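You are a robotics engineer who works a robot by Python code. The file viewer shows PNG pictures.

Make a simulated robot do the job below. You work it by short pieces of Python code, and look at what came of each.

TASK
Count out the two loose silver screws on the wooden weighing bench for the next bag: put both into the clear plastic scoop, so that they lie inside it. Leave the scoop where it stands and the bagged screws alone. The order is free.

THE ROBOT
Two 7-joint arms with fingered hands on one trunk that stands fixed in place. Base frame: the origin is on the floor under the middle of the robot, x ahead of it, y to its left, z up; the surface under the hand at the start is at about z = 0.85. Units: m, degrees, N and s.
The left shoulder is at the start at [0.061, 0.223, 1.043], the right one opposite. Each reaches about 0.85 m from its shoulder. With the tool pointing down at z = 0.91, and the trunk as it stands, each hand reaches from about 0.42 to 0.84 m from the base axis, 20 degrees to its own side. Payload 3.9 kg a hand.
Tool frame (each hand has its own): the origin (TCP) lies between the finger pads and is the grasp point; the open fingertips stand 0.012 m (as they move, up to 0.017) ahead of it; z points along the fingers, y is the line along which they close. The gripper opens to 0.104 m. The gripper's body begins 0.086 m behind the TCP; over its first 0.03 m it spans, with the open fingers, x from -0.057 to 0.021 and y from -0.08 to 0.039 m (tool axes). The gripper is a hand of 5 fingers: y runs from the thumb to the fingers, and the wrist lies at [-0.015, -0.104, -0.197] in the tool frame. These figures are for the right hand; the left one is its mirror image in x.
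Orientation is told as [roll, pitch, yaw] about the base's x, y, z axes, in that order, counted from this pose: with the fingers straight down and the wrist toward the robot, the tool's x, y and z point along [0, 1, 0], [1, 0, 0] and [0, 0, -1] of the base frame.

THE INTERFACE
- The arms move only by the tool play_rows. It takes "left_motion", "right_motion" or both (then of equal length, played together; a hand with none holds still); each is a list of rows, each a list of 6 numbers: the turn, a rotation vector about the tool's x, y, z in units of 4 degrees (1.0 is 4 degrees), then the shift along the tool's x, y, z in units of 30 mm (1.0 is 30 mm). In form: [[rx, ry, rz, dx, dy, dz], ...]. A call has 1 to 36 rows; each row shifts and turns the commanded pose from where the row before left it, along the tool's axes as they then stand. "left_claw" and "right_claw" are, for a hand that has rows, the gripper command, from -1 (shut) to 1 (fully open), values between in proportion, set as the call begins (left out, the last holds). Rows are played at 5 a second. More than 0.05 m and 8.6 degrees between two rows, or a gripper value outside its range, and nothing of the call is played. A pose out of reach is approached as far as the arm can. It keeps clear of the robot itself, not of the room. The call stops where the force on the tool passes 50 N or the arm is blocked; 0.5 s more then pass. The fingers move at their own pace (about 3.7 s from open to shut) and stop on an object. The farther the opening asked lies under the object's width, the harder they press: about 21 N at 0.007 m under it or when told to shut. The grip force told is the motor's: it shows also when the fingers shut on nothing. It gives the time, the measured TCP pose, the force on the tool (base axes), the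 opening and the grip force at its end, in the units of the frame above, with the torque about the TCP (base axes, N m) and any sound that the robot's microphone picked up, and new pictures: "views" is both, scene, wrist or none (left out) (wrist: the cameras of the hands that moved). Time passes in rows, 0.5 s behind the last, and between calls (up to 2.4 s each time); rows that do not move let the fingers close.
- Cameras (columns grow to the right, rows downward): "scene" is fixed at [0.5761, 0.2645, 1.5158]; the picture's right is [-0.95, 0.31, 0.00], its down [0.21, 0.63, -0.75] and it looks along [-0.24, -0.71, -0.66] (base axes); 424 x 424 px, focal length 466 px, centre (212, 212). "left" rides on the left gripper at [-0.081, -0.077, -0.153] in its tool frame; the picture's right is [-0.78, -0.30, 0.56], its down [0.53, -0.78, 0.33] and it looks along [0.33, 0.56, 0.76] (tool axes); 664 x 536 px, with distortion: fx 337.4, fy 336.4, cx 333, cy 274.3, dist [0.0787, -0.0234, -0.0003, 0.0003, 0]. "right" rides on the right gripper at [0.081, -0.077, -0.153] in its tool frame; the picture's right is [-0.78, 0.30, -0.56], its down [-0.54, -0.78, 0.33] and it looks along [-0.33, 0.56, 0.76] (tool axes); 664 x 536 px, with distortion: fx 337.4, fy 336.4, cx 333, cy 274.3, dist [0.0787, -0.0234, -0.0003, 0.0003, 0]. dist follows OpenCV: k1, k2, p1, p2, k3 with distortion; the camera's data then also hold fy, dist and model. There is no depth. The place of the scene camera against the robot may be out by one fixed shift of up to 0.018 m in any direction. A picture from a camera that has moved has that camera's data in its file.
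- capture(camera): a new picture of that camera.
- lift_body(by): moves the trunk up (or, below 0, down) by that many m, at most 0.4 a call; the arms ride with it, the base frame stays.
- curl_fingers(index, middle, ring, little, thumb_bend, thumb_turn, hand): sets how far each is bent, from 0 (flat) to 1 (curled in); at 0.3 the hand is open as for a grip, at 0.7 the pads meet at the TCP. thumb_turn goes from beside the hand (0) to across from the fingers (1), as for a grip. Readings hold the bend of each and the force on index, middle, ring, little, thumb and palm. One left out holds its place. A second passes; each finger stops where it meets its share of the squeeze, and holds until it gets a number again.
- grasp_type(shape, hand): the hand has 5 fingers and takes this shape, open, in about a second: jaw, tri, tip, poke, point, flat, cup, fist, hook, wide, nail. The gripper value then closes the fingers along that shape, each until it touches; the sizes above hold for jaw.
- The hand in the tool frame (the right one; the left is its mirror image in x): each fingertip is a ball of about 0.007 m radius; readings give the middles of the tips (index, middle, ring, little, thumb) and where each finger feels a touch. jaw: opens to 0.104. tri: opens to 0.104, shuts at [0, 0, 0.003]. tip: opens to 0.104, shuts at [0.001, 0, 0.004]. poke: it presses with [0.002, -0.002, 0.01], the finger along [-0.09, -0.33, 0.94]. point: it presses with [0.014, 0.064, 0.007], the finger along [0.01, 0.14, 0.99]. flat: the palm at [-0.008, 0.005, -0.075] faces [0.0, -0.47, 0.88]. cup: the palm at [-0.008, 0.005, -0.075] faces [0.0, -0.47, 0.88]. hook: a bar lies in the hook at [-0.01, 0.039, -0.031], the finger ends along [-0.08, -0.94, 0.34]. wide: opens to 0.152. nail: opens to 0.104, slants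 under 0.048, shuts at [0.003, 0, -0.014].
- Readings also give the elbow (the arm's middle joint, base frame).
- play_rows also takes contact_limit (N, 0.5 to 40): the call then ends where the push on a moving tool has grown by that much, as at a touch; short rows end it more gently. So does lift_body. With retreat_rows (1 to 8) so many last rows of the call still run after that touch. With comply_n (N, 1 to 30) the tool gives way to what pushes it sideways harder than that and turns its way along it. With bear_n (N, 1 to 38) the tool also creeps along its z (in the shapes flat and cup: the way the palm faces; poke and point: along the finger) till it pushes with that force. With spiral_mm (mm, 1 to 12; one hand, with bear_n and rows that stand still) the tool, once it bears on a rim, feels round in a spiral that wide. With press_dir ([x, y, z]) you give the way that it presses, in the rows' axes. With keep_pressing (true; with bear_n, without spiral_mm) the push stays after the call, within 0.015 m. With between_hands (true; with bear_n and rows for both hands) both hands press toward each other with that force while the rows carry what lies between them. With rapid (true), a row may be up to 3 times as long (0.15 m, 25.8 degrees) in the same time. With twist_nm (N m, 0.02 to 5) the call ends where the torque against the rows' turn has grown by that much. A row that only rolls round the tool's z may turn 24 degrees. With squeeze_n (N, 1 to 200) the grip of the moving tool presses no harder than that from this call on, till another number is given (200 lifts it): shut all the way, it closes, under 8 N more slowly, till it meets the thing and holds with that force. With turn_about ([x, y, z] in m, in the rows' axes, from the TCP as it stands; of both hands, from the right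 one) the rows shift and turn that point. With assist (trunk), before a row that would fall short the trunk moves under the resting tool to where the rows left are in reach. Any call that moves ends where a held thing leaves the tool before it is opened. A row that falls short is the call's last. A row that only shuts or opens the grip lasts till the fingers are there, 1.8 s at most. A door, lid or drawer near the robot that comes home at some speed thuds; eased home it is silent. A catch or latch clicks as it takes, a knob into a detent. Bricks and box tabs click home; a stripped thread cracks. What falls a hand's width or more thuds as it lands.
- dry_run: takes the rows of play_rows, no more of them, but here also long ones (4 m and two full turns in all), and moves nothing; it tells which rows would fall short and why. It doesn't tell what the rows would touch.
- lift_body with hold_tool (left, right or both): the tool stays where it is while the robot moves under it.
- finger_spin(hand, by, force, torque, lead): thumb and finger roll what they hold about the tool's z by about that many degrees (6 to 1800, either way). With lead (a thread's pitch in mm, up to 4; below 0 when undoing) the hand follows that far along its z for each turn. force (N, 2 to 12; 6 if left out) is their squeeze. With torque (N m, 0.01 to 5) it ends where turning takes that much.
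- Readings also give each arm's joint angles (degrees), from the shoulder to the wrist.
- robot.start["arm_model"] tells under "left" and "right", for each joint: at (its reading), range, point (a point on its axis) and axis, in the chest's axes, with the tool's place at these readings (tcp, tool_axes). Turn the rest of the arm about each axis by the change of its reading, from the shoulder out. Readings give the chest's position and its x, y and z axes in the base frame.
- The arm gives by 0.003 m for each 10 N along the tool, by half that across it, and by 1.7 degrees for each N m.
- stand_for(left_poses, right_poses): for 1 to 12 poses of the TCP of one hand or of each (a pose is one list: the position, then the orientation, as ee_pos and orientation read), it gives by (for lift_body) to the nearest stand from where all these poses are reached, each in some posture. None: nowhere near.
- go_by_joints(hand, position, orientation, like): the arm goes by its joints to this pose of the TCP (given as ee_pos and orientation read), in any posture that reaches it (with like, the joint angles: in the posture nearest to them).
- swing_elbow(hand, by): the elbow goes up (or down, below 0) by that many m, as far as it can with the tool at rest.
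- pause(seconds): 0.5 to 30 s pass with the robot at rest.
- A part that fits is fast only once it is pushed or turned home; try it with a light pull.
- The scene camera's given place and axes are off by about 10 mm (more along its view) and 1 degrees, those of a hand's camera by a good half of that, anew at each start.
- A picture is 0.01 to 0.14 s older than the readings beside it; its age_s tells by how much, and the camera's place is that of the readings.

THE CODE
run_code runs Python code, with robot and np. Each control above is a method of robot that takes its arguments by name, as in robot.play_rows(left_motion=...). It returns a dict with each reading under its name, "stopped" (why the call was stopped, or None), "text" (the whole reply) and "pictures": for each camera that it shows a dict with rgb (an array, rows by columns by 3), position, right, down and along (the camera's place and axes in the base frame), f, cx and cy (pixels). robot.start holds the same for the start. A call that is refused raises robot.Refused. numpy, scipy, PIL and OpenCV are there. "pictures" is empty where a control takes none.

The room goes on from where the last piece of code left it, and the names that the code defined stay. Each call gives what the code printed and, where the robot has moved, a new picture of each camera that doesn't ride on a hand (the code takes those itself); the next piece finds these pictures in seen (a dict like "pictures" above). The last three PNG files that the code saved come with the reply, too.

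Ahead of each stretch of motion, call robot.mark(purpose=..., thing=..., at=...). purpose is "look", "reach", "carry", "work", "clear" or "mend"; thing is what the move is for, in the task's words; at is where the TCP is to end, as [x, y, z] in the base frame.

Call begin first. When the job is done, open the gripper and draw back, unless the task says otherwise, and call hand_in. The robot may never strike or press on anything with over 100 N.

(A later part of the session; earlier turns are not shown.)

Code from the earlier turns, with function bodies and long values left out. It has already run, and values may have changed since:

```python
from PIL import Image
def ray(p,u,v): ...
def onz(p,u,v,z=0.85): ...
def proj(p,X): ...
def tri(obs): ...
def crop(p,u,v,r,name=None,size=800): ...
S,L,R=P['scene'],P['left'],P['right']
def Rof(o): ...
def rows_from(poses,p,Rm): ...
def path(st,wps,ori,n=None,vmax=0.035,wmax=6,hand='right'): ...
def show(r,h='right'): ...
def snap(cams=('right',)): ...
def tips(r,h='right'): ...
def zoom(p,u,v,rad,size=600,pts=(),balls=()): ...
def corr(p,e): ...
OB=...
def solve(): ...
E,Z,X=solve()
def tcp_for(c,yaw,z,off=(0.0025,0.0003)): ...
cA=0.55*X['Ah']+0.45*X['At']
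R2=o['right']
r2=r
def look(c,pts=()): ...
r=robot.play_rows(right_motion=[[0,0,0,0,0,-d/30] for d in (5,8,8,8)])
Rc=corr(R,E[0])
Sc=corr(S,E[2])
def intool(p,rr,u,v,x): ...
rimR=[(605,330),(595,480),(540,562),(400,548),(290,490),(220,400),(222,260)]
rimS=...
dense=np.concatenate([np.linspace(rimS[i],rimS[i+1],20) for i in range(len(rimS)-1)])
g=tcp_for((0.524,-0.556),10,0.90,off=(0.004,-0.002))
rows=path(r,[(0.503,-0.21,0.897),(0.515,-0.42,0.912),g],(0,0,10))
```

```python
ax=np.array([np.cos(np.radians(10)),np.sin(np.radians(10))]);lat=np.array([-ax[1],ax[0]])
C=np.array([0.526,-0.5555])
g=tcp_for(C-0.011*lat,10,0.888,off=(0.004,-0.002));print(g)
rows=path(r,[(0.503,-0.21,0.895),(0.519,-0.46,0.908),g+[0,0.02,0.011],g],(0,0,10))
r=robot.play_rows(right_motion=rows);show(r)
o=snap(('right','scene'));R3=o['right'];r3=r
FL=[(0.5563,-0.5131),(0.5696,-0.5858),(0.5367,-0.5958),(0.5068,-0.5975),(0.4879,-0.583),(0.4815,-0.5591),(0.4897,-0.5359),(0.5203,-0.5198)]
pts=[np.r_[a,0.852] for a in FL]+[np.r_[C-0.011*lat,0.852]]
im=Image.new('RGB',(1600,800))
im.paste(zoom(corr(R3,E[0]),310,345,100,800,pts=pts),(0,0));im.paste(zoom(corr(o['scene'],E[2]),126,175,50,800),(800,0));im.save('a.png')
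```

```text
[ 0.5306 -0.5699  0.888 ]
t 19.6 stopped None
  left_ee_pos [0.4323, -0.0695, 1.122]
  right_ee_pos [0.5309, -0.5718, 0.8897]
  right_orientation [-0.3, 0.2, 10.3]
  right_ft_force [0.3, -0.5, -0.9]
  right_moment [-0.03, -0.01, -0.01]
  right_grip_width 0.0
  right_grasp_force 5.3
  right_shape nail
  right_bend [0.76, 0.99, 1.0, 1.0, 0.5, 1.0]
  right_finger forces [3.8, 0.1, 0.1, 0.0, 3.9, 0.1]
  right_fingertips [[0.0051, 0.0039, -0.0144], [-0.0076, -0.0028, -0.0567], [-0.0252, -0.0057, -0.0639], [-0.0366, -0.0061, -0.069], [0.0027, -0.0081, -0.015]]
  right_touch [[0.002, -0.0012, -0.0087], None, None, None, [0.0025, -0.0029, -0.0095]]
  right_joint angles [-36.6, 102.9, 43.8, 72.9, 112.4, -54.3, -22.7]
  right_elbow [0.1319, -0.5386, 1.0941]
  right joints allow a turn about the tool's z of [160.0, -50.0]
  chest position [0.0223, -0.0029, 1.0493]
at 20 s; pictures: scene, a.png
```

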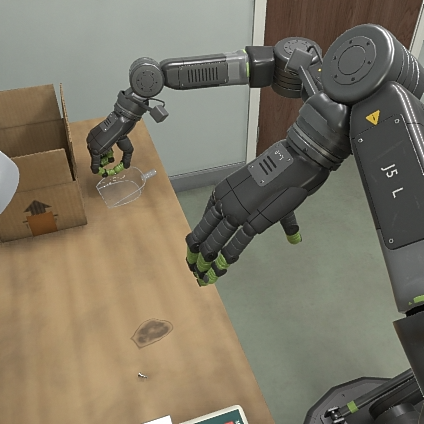

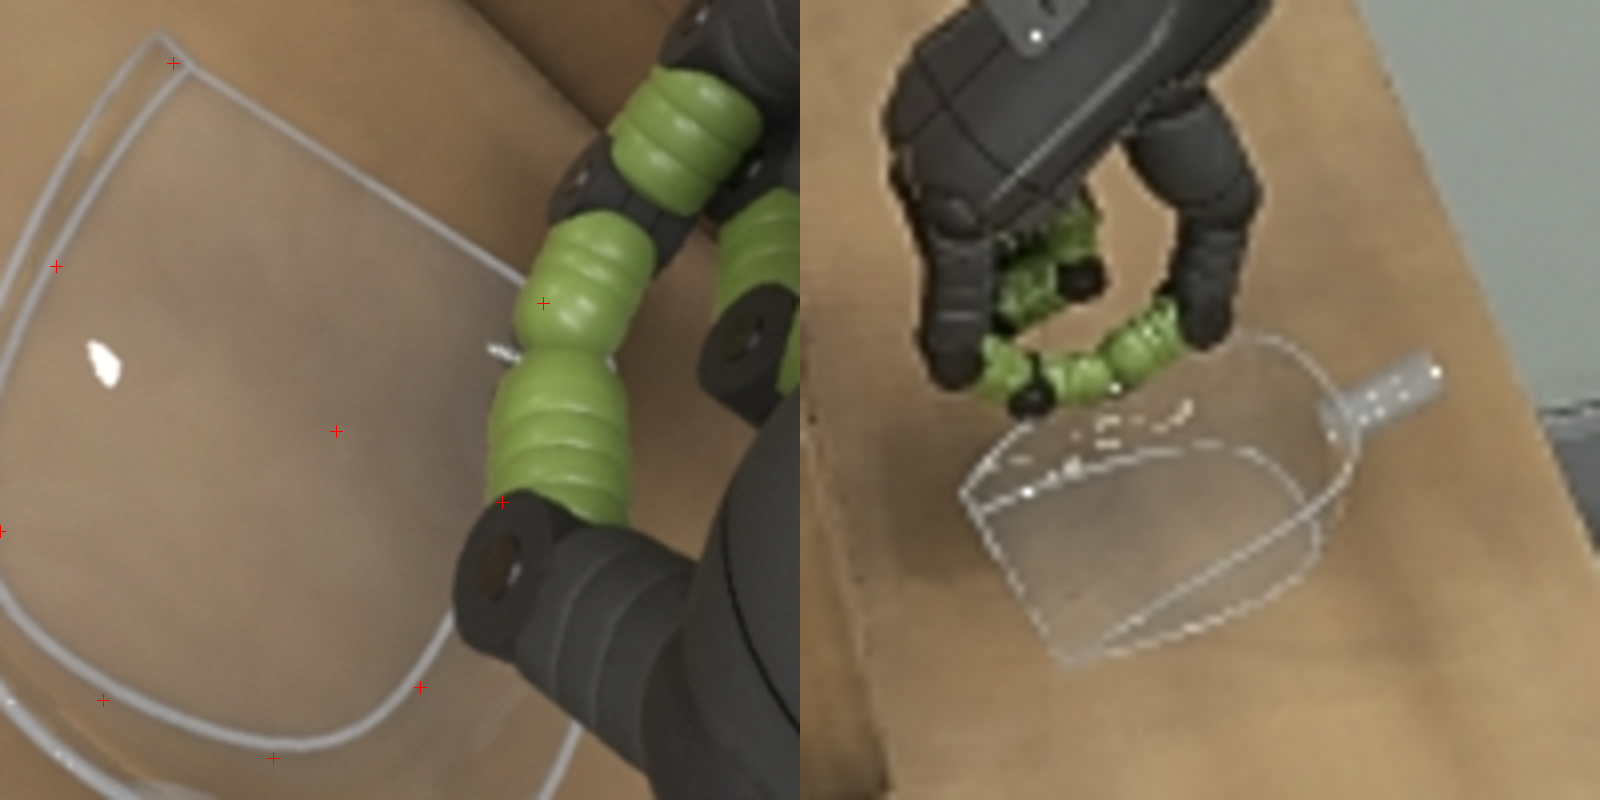

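```python
g=tcp_for(C-0.011*lat+0.0005*ax,10,0.8475,off=(0.004,-0.002))
rows=path(r,[g],(0,0,10),n=9)
r=robot.play_rows(right_motion=rows,contact_limit=2.5);show(r)
def look2():
    o=snap(('right','scene'))
    im=Image.new('RGB',(1600,800))
    im.paste(zoom(corr(o['right'],E[0]),330,345,130,800,pts=pts[:-1]),(0,0));im.paste(zoom(corr(o['scene'],E[2]),126,175,50,800,pts=pts[:-1]),(800,0));im.save('a.png');return o
o=look2()
```

```text
t 22.6 stopped None
  left_ee_pos [0.4323, -0.0696, 1.122]
  right_ee_pos [0.5324, -0.5705, 0.8471]
  right_orientation [0.3, 0.0, 9.9]
  right_ft_force [0.2, -0.8, -0.4]
  right_moment [0.0, 0.03, 0.0]
  right_grip_width 0.0
  right_grasp_force 5.0
  right_shape nail
  right_bend [0.76, 0.99, 1.0, 1.0, 0.5, 1.0]
  right_finger forces [4.1, 0.0, 0.0, 0.0, 3.9, 0.0]
  right_fingertips [[0.0044, 0.004, -0.0122], [-0.0076, -0.0028, -0.0567], [-0.0255, -0.0049, -0.0637], [-0.0372, -0.0059, -0.0701], [0.0019, -0.0085, -0.0156]]
  right_touch [[0.0015, -0.0018, -0.0084], None, None, None, [0.0011, -0.0023, -0.009]]
  right_joint angles [-41.3, 102.5, 42.1, 73.9, 114.5, -47.8, -23.7]
  right_elbow [0.1346, -0.539, 1.0834]
  right joints allow a turn about the tool's z of [160.0, -50.0]
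  chest position [0.0222, -0.0029, 1.0493]
at 23 s; pictures: scene, a.png
```

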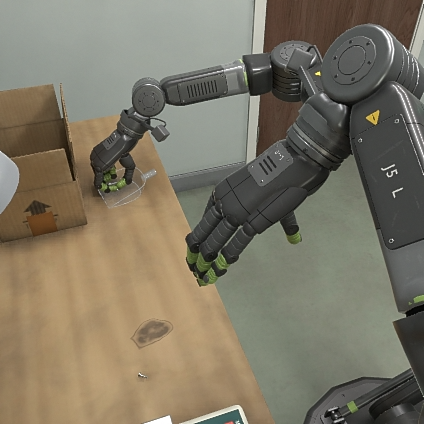

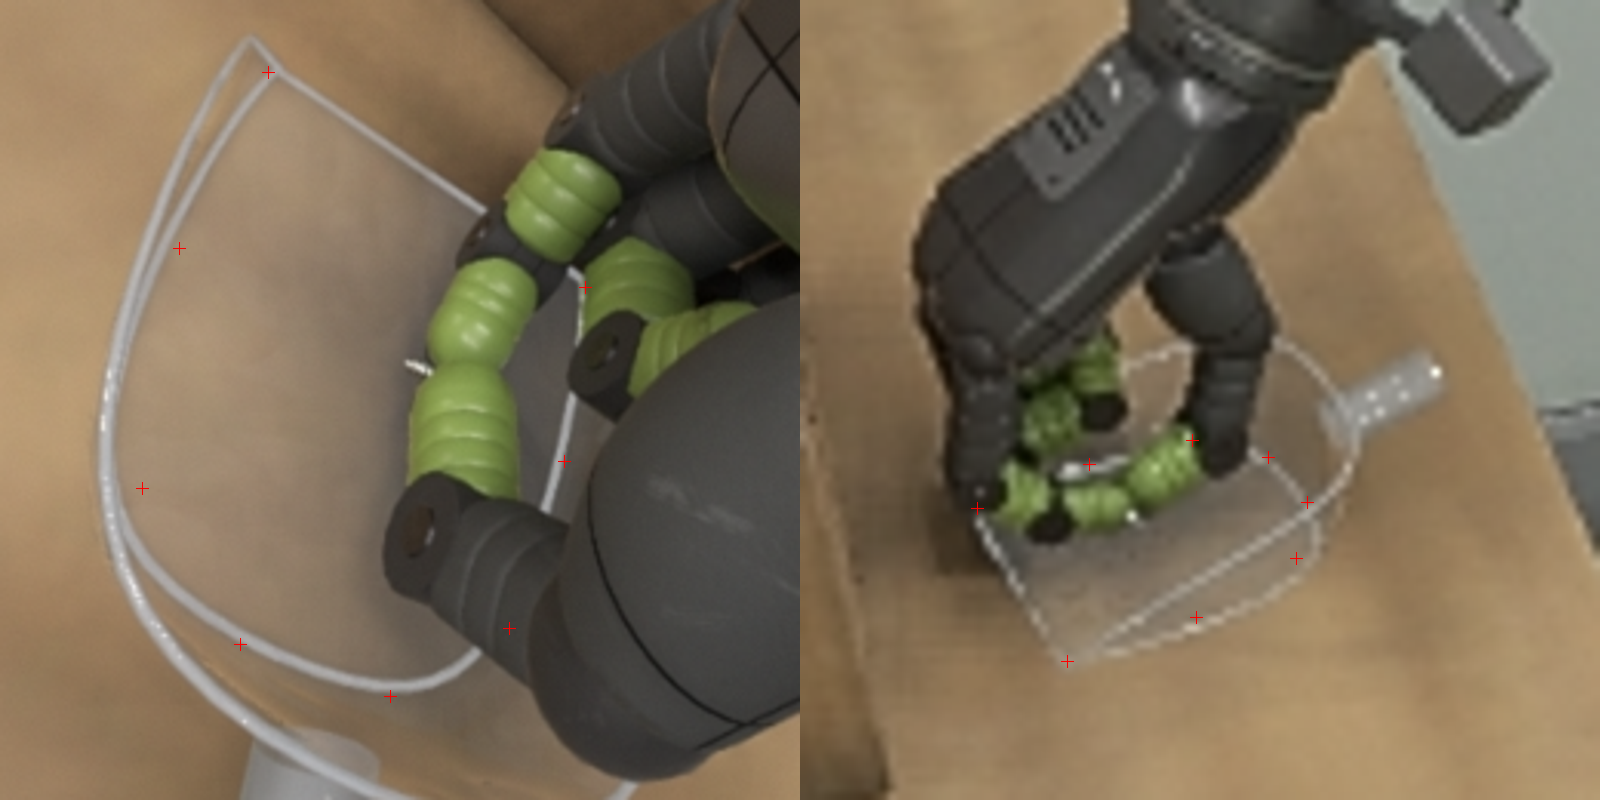

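```python
p=np.array(r['right_ee_pos'])
robot.mark(purpose='clear',thing='first loose silver screw',at=[float(p[0]),float(p[1])+0.003,0.89])
r=robot.play_rows(right_motion=[[0]*6]*3,right_claw=-0.68);show(r)
o=look2();Image.open('a.png').save('b.png')
rows=path(r,[p+[0.001,0.003,0.043]],(0,0,10),n=5)
r=robot.play_rows(right_motion=rows);show(r)
o=look2()
```

```text
t 24.5 stopped None
  left_ee_pos [0.4323, -0.0696, 1.122]
  right_ee_pos [0.5323, -0.5704, 0.8469]
  right_orientation [0.3, 0.1, 10.0]
  right_ft_force [0.5, -0.9, 0.9]
  right_mean force [0.05, -0.03, -0.08]
  right_moment [-0.01, 0.03, -0.01]
  right_grip_width 0.0161
  right_grasp_force 0.0
  right_shape nail
  right_bend [0.73, 0.93, 0.96, 0.96, 0.5, 1.0]
  right_finger forces [0.0, 0.0, 0.0, 0.0, 0.1, 0.0]
  right_fingertips [[0.0031, 0.0159, -0.0127], [-0.0074, -0.0039, -0.0476], [-0.025, -0.0073, -0.0557], [-0.0366, -0.0076, -0.0625], [0.0026, -0.0165, -0.0147]]
  right_joint angles [-41.3, 102.5, 42.1, 73.9, 114.5, -47.8, -23.7]
  right_elbow [0.1346, -0.539, 1.0834]
  right joints allow a turn about the tool's z of [160.0, -50.0]
  chest position [0.0223, -0.0029, 1.0493]
t 25.9 stopped None
  left_ee_pos [0.4323, -0.0695, 1.122]
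  right_ee_pos [0.5327, -0.5653, 0.8918]
  right_orientation [0.3, 0.0, 9.9]
  right_ft_force [-0.5, 0.2, 0.6]
  right_moment [0.0, 0.02, 0.01]
  right_grip_width 0.0161
  right_grasp_force 0.0
  right_shape nail
  right_bend [0.73, 0.93, 0.95, 0.96, 0.5, 1.0]
  right_finger forces [0.1, 0.1, 0.0, 0.0, 0.0, 0.1]
  right_fingertips [[0.0031, 0.0159, -0.0127], [-0.0074, -0.0039, -0.0476], [-0.0251, -0.0065, -0.0549], [-0.0366, -0.0076, -0.0625], [0.0026, -0.0165, -0.0147]]
  right_joint angles [-35.6, 103.1, 42.9, 73.9, 112.3, -53.9, -21.0]
  right_elbow [0.1316, -0.5395, 1.0901]
  right joints allow a turn about the tool's z of [160.0, -50.0]
  chest position [0.0222, -0.0028, 1.0493]
at 26 s; pictures: scene, b.png, a.png
```

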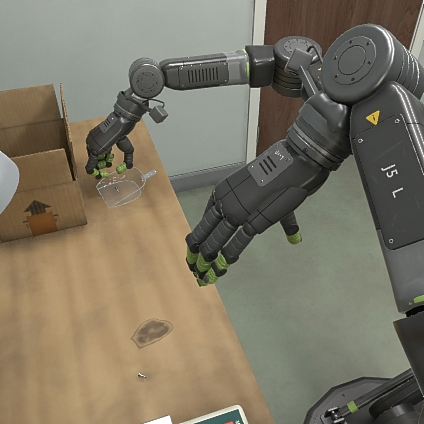

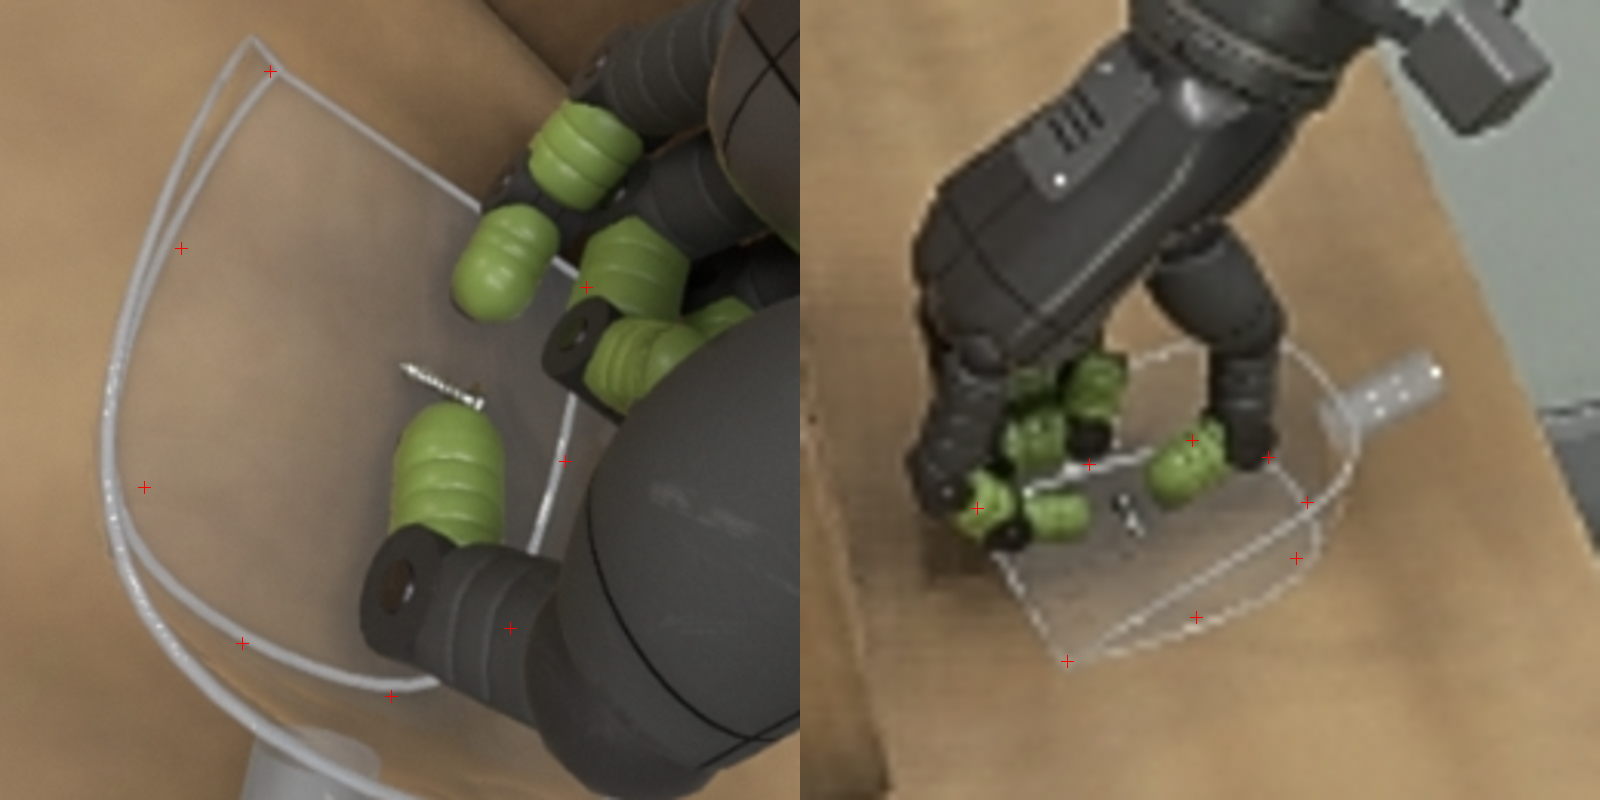

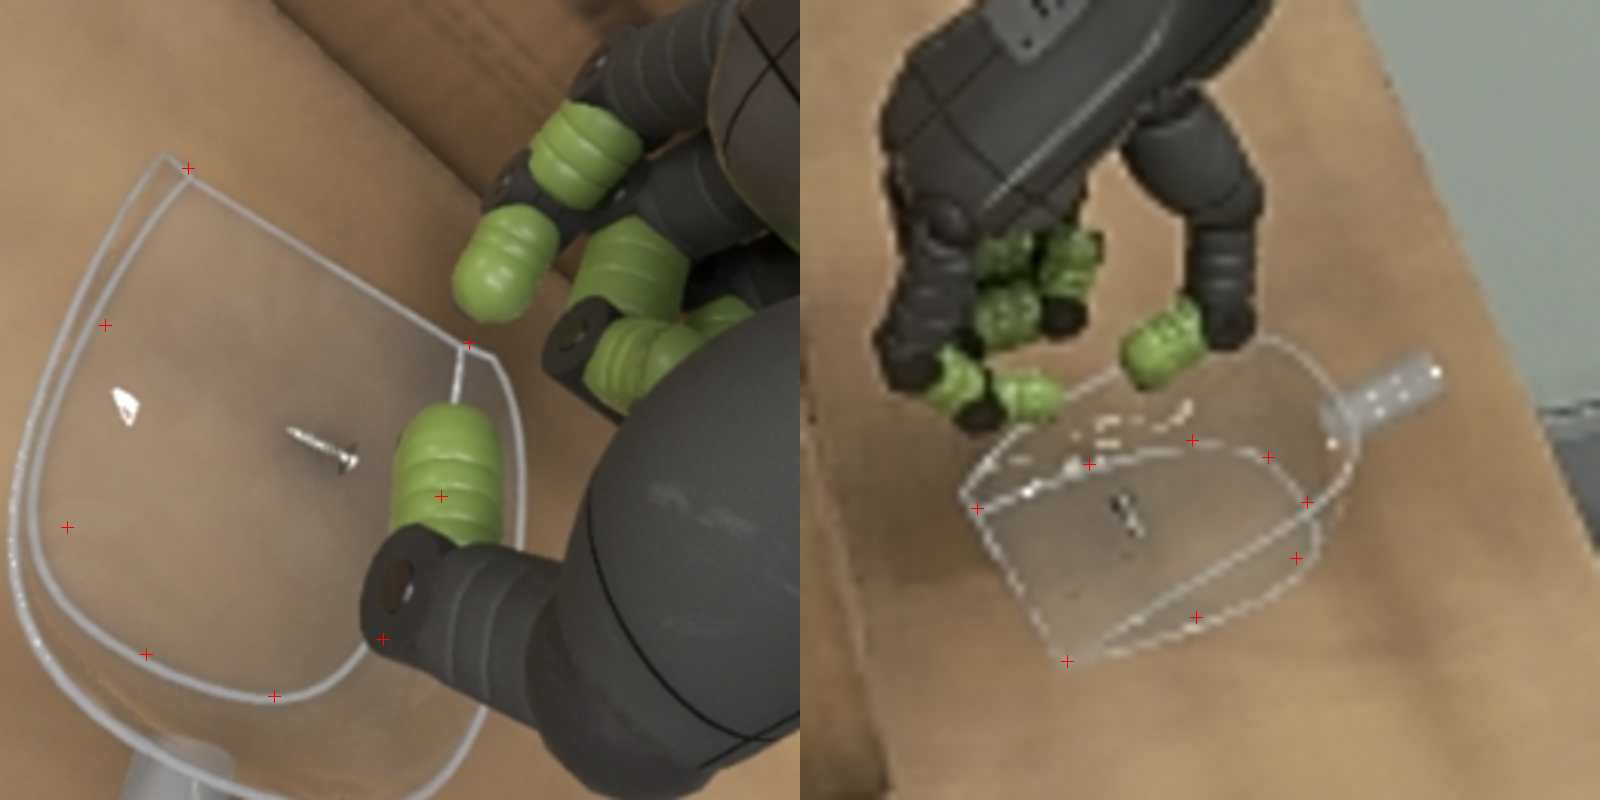

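```python
A_in=onz(corr(o['right'],E[0]),200+322*.325,215+447*.325,0.854);print('A in scoop',A_in)
OB+=[('Ah','R',R2,308+615/20,320+510/20),('At','R',R2,308+148/20,320+285/20),('Bh','R',R2,350.3,219.5),('Bt','R',R2,328,220.5)]
ZK=0.850
E,Z,X=solve();d=X['Bt']-X['Bh'];yB=float(np.degrees(np.arctan2(d[1],d[0]))-90)
cB=0.55*X['Bh']+0.45*X['Bt'];print(cB,yB,E[0])
g=tcp_for(cB,yB,0.860,off=(0.003,-0.0005))
rows=path(r,[(0.530,-0.52,0.903),(0.535,-0.40,0.907),g+[-0.008,-0.04,0.024],g],(0,0,yB))
dr=robot.dry_run(right_motion=rows)['text'];print(len(rows),dr)
if dr.startswith('every row'):
    robot.mark(purpose='reach',thing='second loose silver screw',at=[float(g[0]),float(g[1]),0.844])
    r=robot.play_rows(right_motion=rows);show(r)
    o=look(cB,[X['Bh'],X['Bt']])
    p=corr(o['right'],E[0]);u,v=proj(p,cB).round().astype(int);print(u,v)
    zoom(p,u,v,20,800,pts=[X['Bh'],X['Bt']]).save('b.png')
```

```text
A in scoop [ 0.5275 -0.5668  0.854 ]
cost 13.079519207468234 max 2.8212054118190495
[ 0.5719 -0.1113  0.8522] 52.965672418651934 [-0.0045  0.0006  0.0113  0.0049  0.     -0.0004]
20 every row is in reach
right fingertips at the last pose, as now bent (base frame): [[0.583, -0.099, 0.869], [0.579, -0.121, 0.903], [0.591, -0.134, 0.911], [0.599, -0.141, 0.918], [0.564, -0.125, 0.871]]
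t 30.4 stopped None
  left_ee_pos [0.4322, -0.0695, 1.122]
  right_ee_pos [0.5769, -0.1131, 0.8564]
  right_orientation [-0.6, 0.2, 53.1]
  right_ft_force [0.6, 0.9, 1.0]
  right_moment [0.01, -0.03, -0.04]
  right_grip_width 0.0161
  right_grasp_force 0.1
  right_shape nail
  right_bend [0.73, 0.93, 0.95, 0.96, 0.5, 1.0]
  right_finger forces [0.0, 0.1, 0.0, 0.1, 0.0, 0.0]
  right_fingertips [[0.0031, 0.0159, -0.0127], [-0.0074, -0.0039, -0.0476], [-0.0251, -0.0065, -0.0549], [-0.0366, -0.0076, -0.0625], [0.0026, -0.0165, -0.0147]]
  right_joint angles [-54.0, 144.3, 54.5, 93.4, 115.8, -33.7, -9.0]
  right_elbow [0.3135, -0.4006, 1.1517]
  right joints allow a turn about the tool's z of [10.0, -30.0]
  chest position [0.0244, -0.0013, 1.0476]
331 340
at 30 s; pictures: scene, a.png, b.png
```

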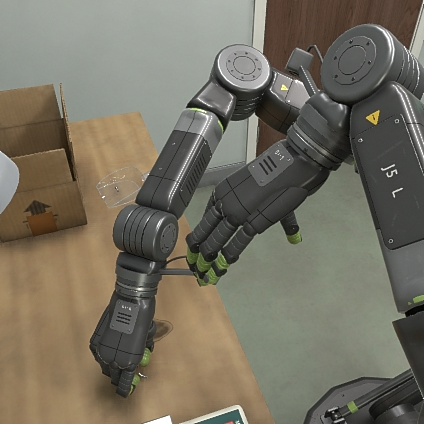

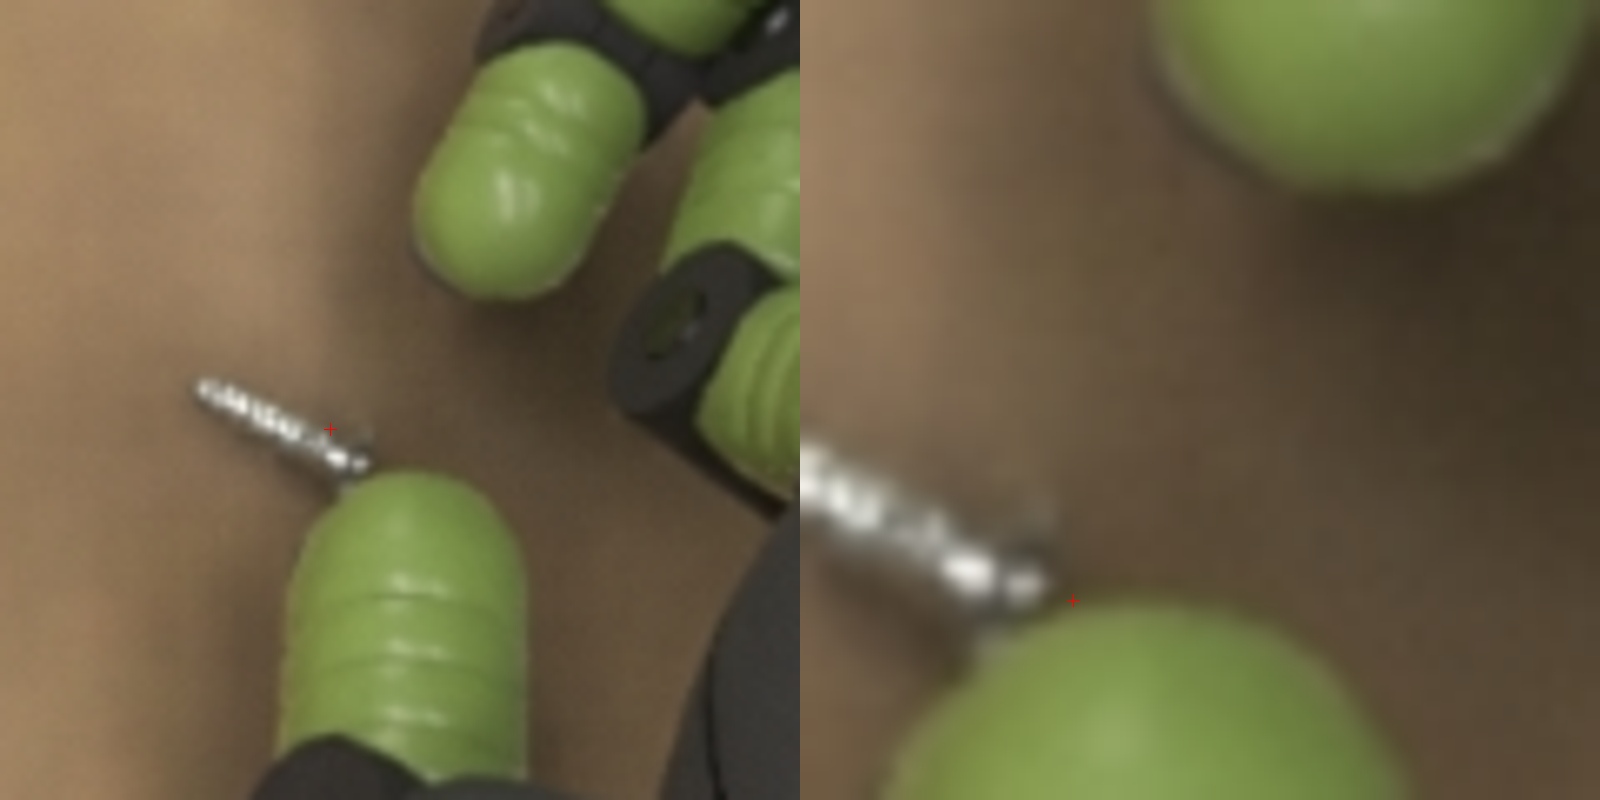

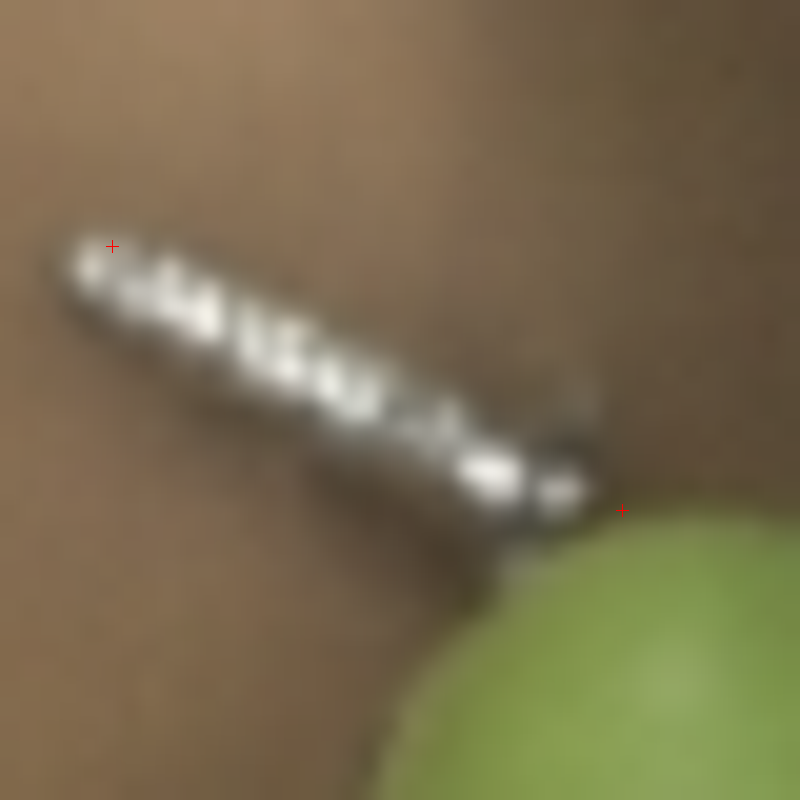

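```python
Bh=onz(p,311+570/20,320+490/20,0.8533);Bt=onz(p,311+65/20,320+260/20,0.851)
cB=0.55*Bh+0.45*Bt;print(cB)
g=tcp_for(cB,53,0.8465,off=(0.003,-0.0005));print(g)
rows=path(r,[g+[0,0,0.004],g],(0,0,53),n=4)
r=robot.play_rows(right_motion=rows,contact_limit=4);show(r)
r=robot.play_rows(right_motion=[[0]*6]*6,bear_n=3);show(r)
o=look(cB,[Bh,Bt])
```

```text
[ 0.5703 -0.1109  0.8523]
[ 0.573  -0.1123  0.8465]
t 31.5 stopped None
  left_ee_pos [0.4324, -0.0696, 1.1219]
  right_ee_pos [0.5714, -0.1115, 0.8467]
  right_orientation [0.5, -0.1, 52.8]
  right_ft_force [0.0, 0.3, 0.2]
  right_moment [0.02, 0.02, 0.01]
  right_grip_width 0.0161
  right_grasp_force 0.0
  right_shape nail
  right_bend [0.73, 0.93, 0.95, 0.96, 0.5, 1.0]
  right_finger forces [0.1, 0.0, 0.1, 0.0, 0.0, 0.1]
  right_fingertips [[0.0031, 0.0159, -0.0127], [-0.0074, -0.0039, -0.0476], [-0.0251, -0.0065, -0.0549], [-0.0366, -0.0076, -0.0625], [0.0026, -0.0165, -0.0147]]
  right_joint angles [-54.9, 143.8, 54.1, 94.1, 115.5, -32.4, -8.8]
  right_elbow [0.3155, -0.4027, 1.1477]
  right joints allow a turn about the tool's z of [10.0, -30.0]
  chest position [0.0244, -0.0014, 1.0475]
t 32.8 stopped None
  left_ee_pos [0.4319, -0.0693, 1.1221]
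  right_ee_pos [0.5729, -0.1115, 0.8431]
  right_orientation [0.3, -0.2, 53.0]
  right_ft_force [-0.9, 0.9, 3.3]
  right_mean force [0.42, 0.26, 1.21]
  right_moment [0.04, -0.04, 0.02]
  right_grip_width 0.0163
  right_grasp_force 0.1
  right_shape nail
  right_bend [0.73, 0.93, 0.95, 0.96, 0.5, 1.0]
  right_finger forces [2.3, 0.0, 0.1, 0.0, 1.3, 0.0]
  right_fingertips [[0.003, 0.015, -0.0142], [-0.0074, -0.0039, -0.0476], [-0.0251, -0.0065, -0.0549], [-0.0366, -0.0076, -0.0625], [0.0026, -0.0165, -0.0147]]
  right_touch [[0.0061, 0.0142, -0.0072], None, None, None, [0.0021, -0.0151, -0.0068]]
  right_joint angles [-55.4, 143.9, 54.0, 94.1, 115.2, -31.8, -8.8]
  right_elbow [0.3157, -0.4026, 1.1429]
  right joints allow a turn about the tool's z of [10.0, -30.0]
  chest position [0.0223, -0.0012, 1.0487]
at 33 s; pictures: scene, a.png
```

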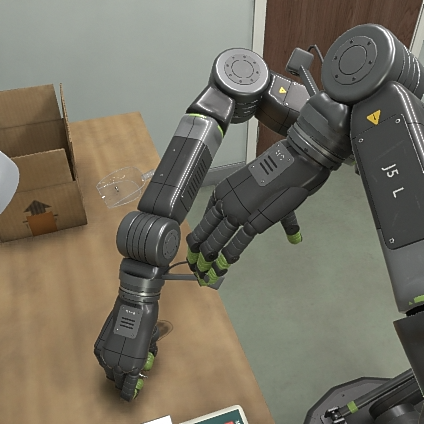

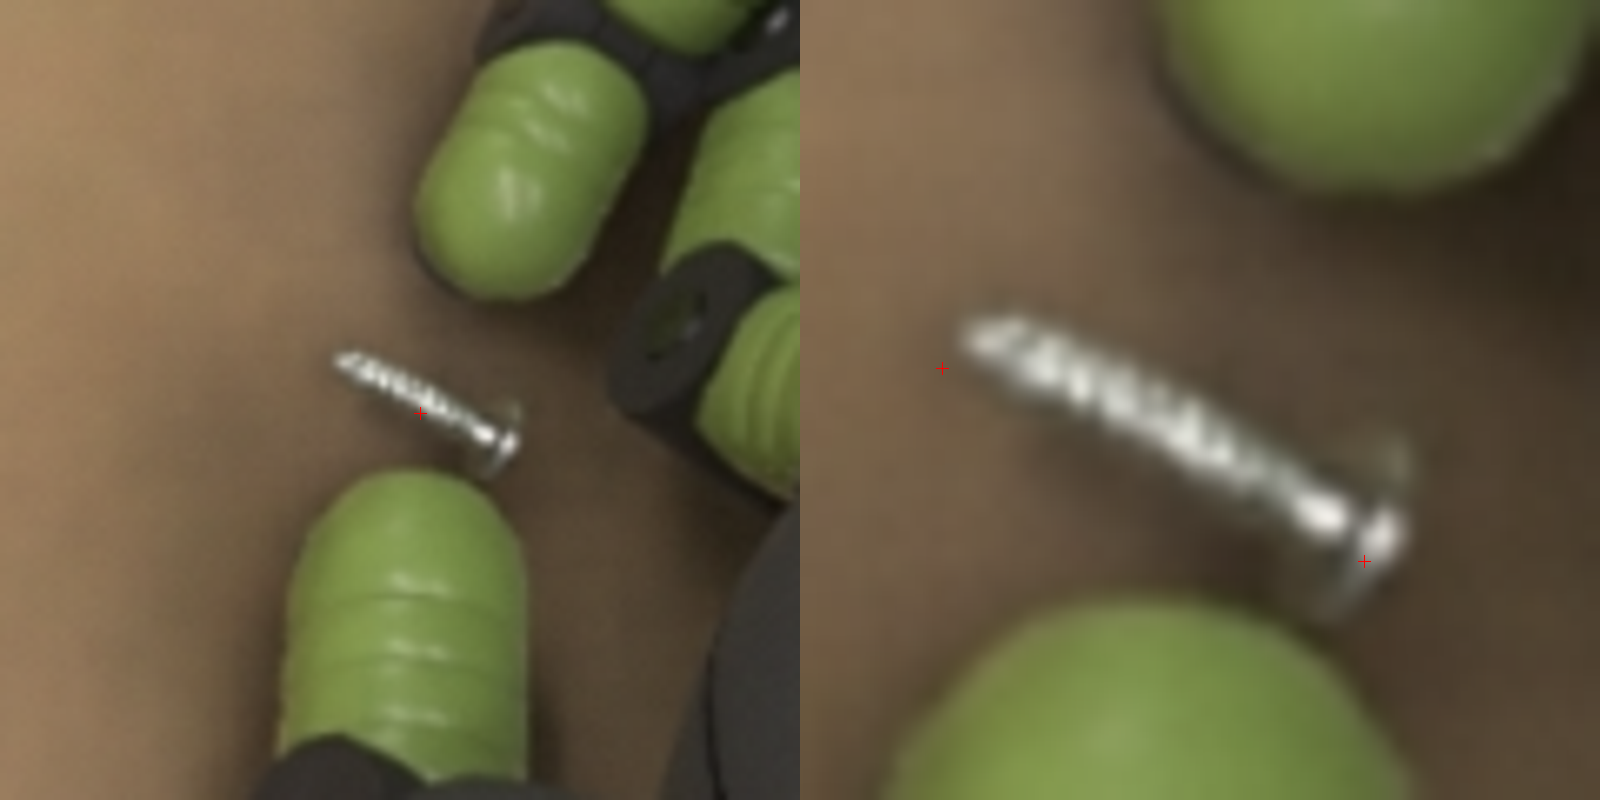

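```python
r=robot.play_rows(right_motion=[[0]*6]*8,right_claw=-1,squeeze_n=5,bear_n=3);show(r)
o=look(cB,[Bh,Bt]);Image.open('a.png').save('b.png')
if r['right_grasp_force']>3:
    robot.mark(purpose='carry',thing='second loose silver screw',at=[0.526,-0.546,0.848])
    r=robot.play_rows(right_motion=[[0,0,0,0,0,-d/30] for d in (5,8,8,8)]);show(r)
    o=look(cB,[Bh,Bt])
```

```text
t 35.8 stopped None
  left_ee_pos [0.4322, -0.0694, 1.122]
  right_ee_pos [0.573, -0.1119, 0.8432]
  right_orientation [0.4, -0.2, 52.8]
  right_ft_force [0.4, 0.7, 2.4]
  right_mean force [1.22, 0.47, 2.8]
  right_moment [0.04, 0.04, 0.01]
  right_grip_width 0.0
  right_grasp_force 5.1
  right_shape nail
  right_bend [0.76, 0.99, 1.0, 1.0, 0.5, 1.0]
  right_finger forces [6.4, 0.0, 0.1, 0.0, 3.8, 0.1]
  right_fingertips [[0.0051, 0.0051, -0.014], [-0.0078, -0.0025, -0.0575], [-0.0243, -0.0043, -0.0641], [-0.0381, -0.006, -0.0691], [0.0034, -0.0082, -0.0153]]
  right_touch [[0.0032, 0.003, -0.008], None, None, None, [0.0027, -0.0033, -0.0096]]
  right_joint angles [-55.3, 143.8, 54.0, 94.1, 115.2, -31.8, -8.8]
  right_elbow [0.3143, -0.4023, 1.1445]
  right joints allow a turn about the tool's z of [10.0, -30.0]
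  chest position [0.0226, -0.0013, 1.0487]
t 37.6 stopped None
  left_ee_pos [0.4323, -0.0695, 1.122]
  right_ee_pos [0.5725, -0.1118, 0.8699]
  right_orientation [0.3, -0.1, 53.0]
  right_ft_force [0.0, -0.3, -0.1]
  right_moment [-0.01, -0.02, 0.0]
  right_grip_width 0.0
  right_grasp_force 5.1
  right_shape nail
  right_bend [0.76, 0.99, 1.0, 1.0, 0.5, 1.0]
  right_finger forces [3.5, 0.0, 0.1, 0.1, 3.6, 0.0]
  right_fingertips [[0.0053, 0.0045, -0.0136], [-0.0078, -0.0025, -0.0575], [-0.0243, -0.0043, -0.0641], [-0.0381, -0.006, -0.0691], [0.0034, -0.0082, -0.0153]]
  right_touch [[0.0023, -0.0015, -0.0091], None, None, None, [0.0017, -0.0037, -0.0098]]
  right_joint angles [-52.9, 143.4, 55.5, 93.9, 117.1, -35.3, -9.1]
  right_elbow [0.3074, -0.4075, 1.1547]
  right joints allow a turn about the tool's z of [10.0, -30.0]
  chest position [0.0228, -0.0014, 1.0486]
at 38 s; pictures: scene, b.png, a.png
```

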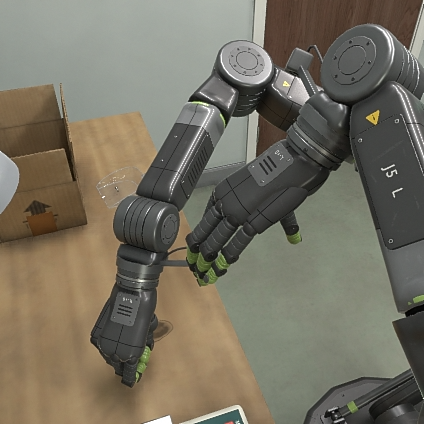

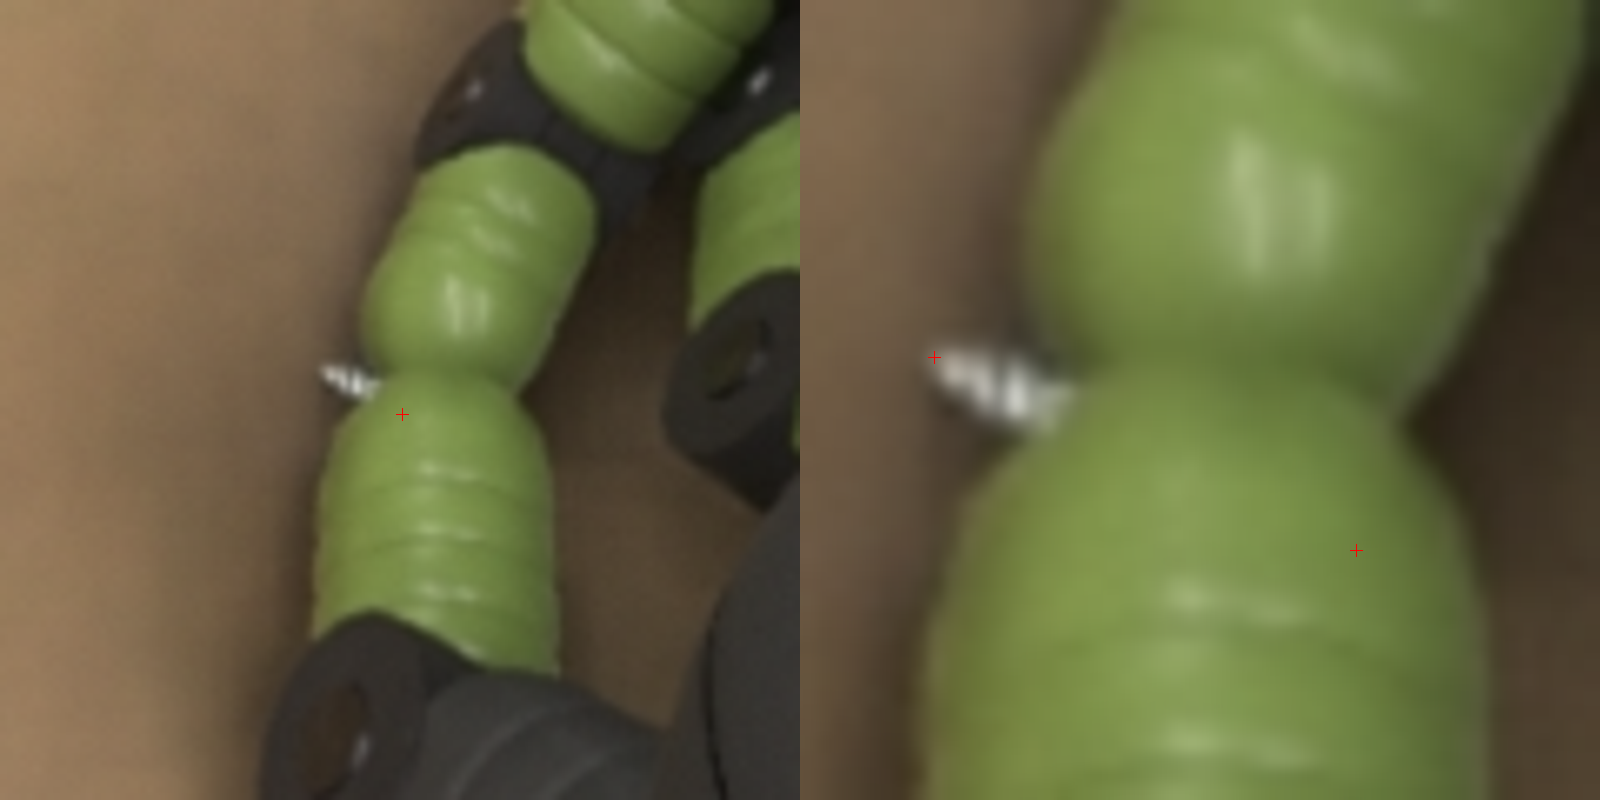

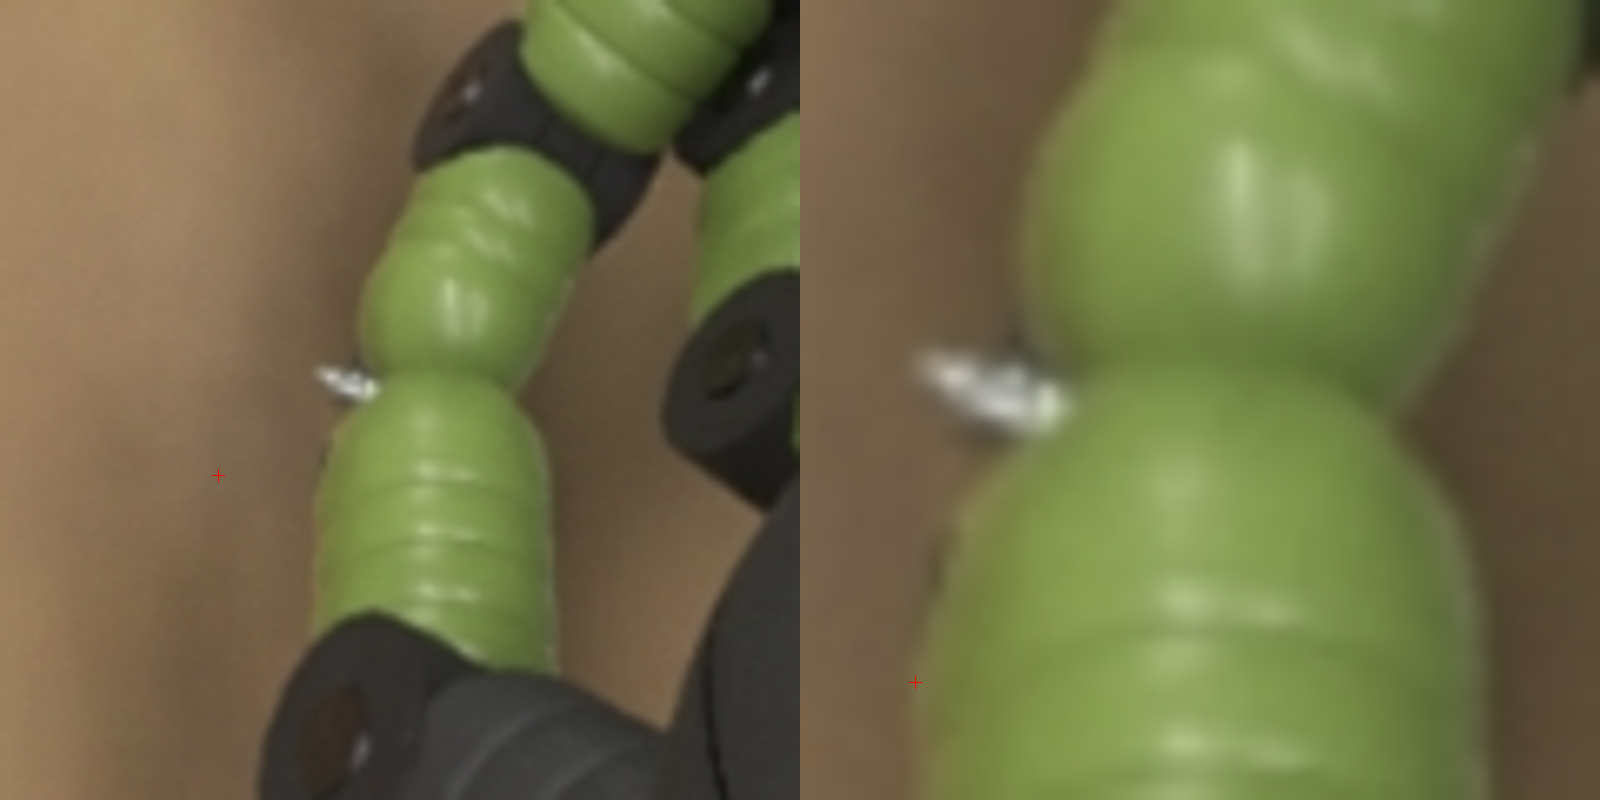

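```python
D=A_in[:2]+0.021*lat-0.001*ax
g=tcp_for(D,10,0.888,off=(0.004,-0.002));print(g)
s=dict(r);s['right_orientation']=[0.15,-0.05,53]
rows=path(s,[(0.560,-0.18,0.895),(0.528,-0.44,0.908),g+[0,0.02,0.011],g],(0,0,10))
dr=robot.dry_run(right_motion=rows)['text'];print(len(rows),dr)
if dr.startswith('every row'):
    r=robot.play_rows(right_motion=rows);show(r)
    pts=pts[:8]+[np.r_[D,0.853],np.r_[D,0.853]]
    o=look2()
```

```text
[ 0.5256 -0.5499  0.888 ]
20 every row is in reach
right fingertips at the last pose, as now bent (base frame): [[0.527, -0.545, 0.902], [0.522, -0.559, 0.945], [0.523, -0.576, 0.952], [0.524, -0.588, 0.957], [0.515, -0.549, 0.903]]
t 42.6 stopped None
  left_ee_pos [0.4324, -0.0695, 1.122]
  right_ee_pos [0.5238, -0.5519, 0.8869]
  right_orientation [-0.2, 0.1, 9.7]
  right_ft_force [-0.2, -0.2, 0.6]
  right_moment [-0.02, -0.04, 0.05]
  right_grip_width 0.0
  right_grasp_force 5.7
  right_shape nail
  right_bend [0.76, 0.99, 1.0, 1.0, 0.5, 1.0]
  right_finger forces [4.3, 0.0, 0.0, 0.0, 4.3, 0.0]
  right_fingertips [[0.0053, 0.0045, -0.0136], [-0.0078, -0.0025, -0.0575], [-0.0243, -0.0043, -0.0641], [-0.0381, -0.006, -0.0691], [0.0034, -0.0082, -0.0153]]
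  right_touch [[0.0031, -0.0012, -0.0089], None, None, None, [0.0029, -0.0031, -0.0104]]
  right_joint angles [-29.7, 101.0, 38.1, 79.6, 108.4, -53.3, -16.7]
  right_elbow [0.1252, -0.5424, 1.0888]
  right joints allow a turn about the tool's z of [170.0, -70.0]
  chest position [0.023, -0.0021, 1.0481]
at 43 s; pictures: scene, a.png
```

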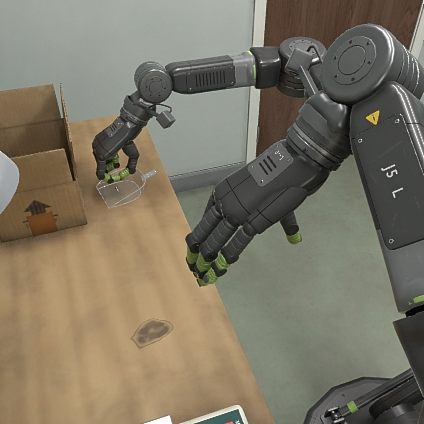

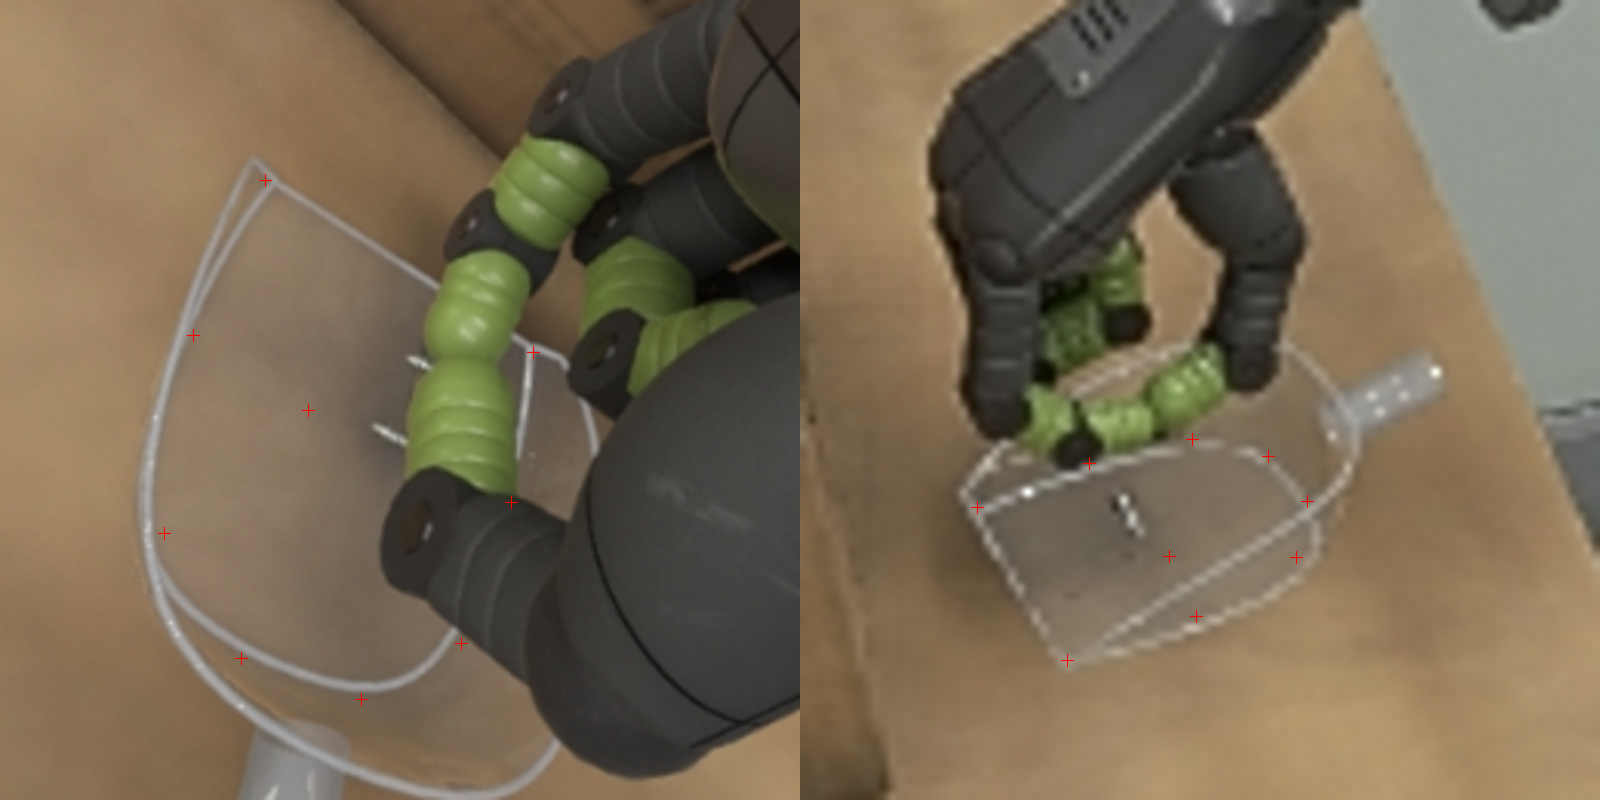

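```python
g=np.array([0.528,-0.549,0.8475])
r=robot.play_rows(right_motion=path(r,[g+[0,0,0.02],g],(0,0,10),n=9),contact_limit=2.5);show(r)
if r['right_ee_pos'][2]<0.851:
    p=np.array(r['right_ee_pos'])
    robot.mark(purpose='clear',thing='second loose silver screw',at=[0.46,-0.52,1.02])
    r=robot.play_rows(right_motion=[[0]*6]*3,right_claw=-0.68);show(r)
pts=pts[:9]
o=look2()
```

```text
t 44.9 stopped None
  left_ee_pos [0.4323, -0.0696, 1.122]
  right_ee_pos [0.5285, -0.5475, 0.8477]
  right_orientation [0.1, 0.1, 10.3]
  right_ft_force [1.0, -0.8, -0.5]
  right_moment [-0.05, 0.0, -0.02]
  right_grip_width 0.0
  right_grasp_force 4.5
  right_shape nail
  right_bend [0.76, 0.99, 1.0, 1.0, 0.5, 1.0]
  right_finger forces [4.3, 0.0, 0.0, 0.0, 4.4, 0.1]
  right_fingertips [[0.0053, 0.0045, -0.0136], [-0.0078, -0.0025, -0.0575], [-0.0243, -0.0043, -0.0641], [-0.0381, -0.006, -0.0691], [0.0034, -0.0082, -0.0153]]
  right_touch [[0.0033, -0.0014, -0.0095], None, None, None, [0.0034, -0.0035, -0.0101]]
  right_joint angles [-35.2, 101.9, 36.5, 79.6, 111.1, -46.6, -18.6]
  right_elbow [0.1276, -0.5409, 1.0845]
  right joints allow a turn about the tool's z of [170.0, -60.0]
  chest position [0.023, -0.0021, 1.0481]
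t 46.8 stopped None
  left_ee_pos [0.4323, -0.0696, 1.122]
  right_ee_pos [0.5282, -0.5475, 0.8475]
  right_orientation [0.1, 0.1, 10.3]
  right_ft_force [-0.2, -0.4, 0.6]
  right_mean force [0.2, 0.0, -0.11]
  right_moment [-0.01, 0.0, 0.02]
  right_grip_width 0.0165
  right_grasp_force 0.0
  right_shape nail
  right_bend [0.72, 0.93, 0.96, 0.96, 0.5, 1.0]
  right_finger forces [0.0, 0.0, 0.0, 0.1, 0.1, 0.0]
  right_fingertips [[0.003, 0.0158, -0.0137], [-0.009, -0.0045, -0.0472], [-0.0254, -0.0067, -0.0556], [-0.0362, -0.0079, -0.0626], [0.0031, -0.0152, -0.0148]]
  right_joint angles [-35.2, 101.9, 36.5, 79.6, 111.0, -46.6, -18.6]
  right_elbow [0.1288, -0.5406, 1.0859]
  right joints allow a turn about the tool's z of [170.0, -60.0]
  chest position [0.023, -0.0021, 1.0481]
at 47 s; pictures: scene, a.png
```

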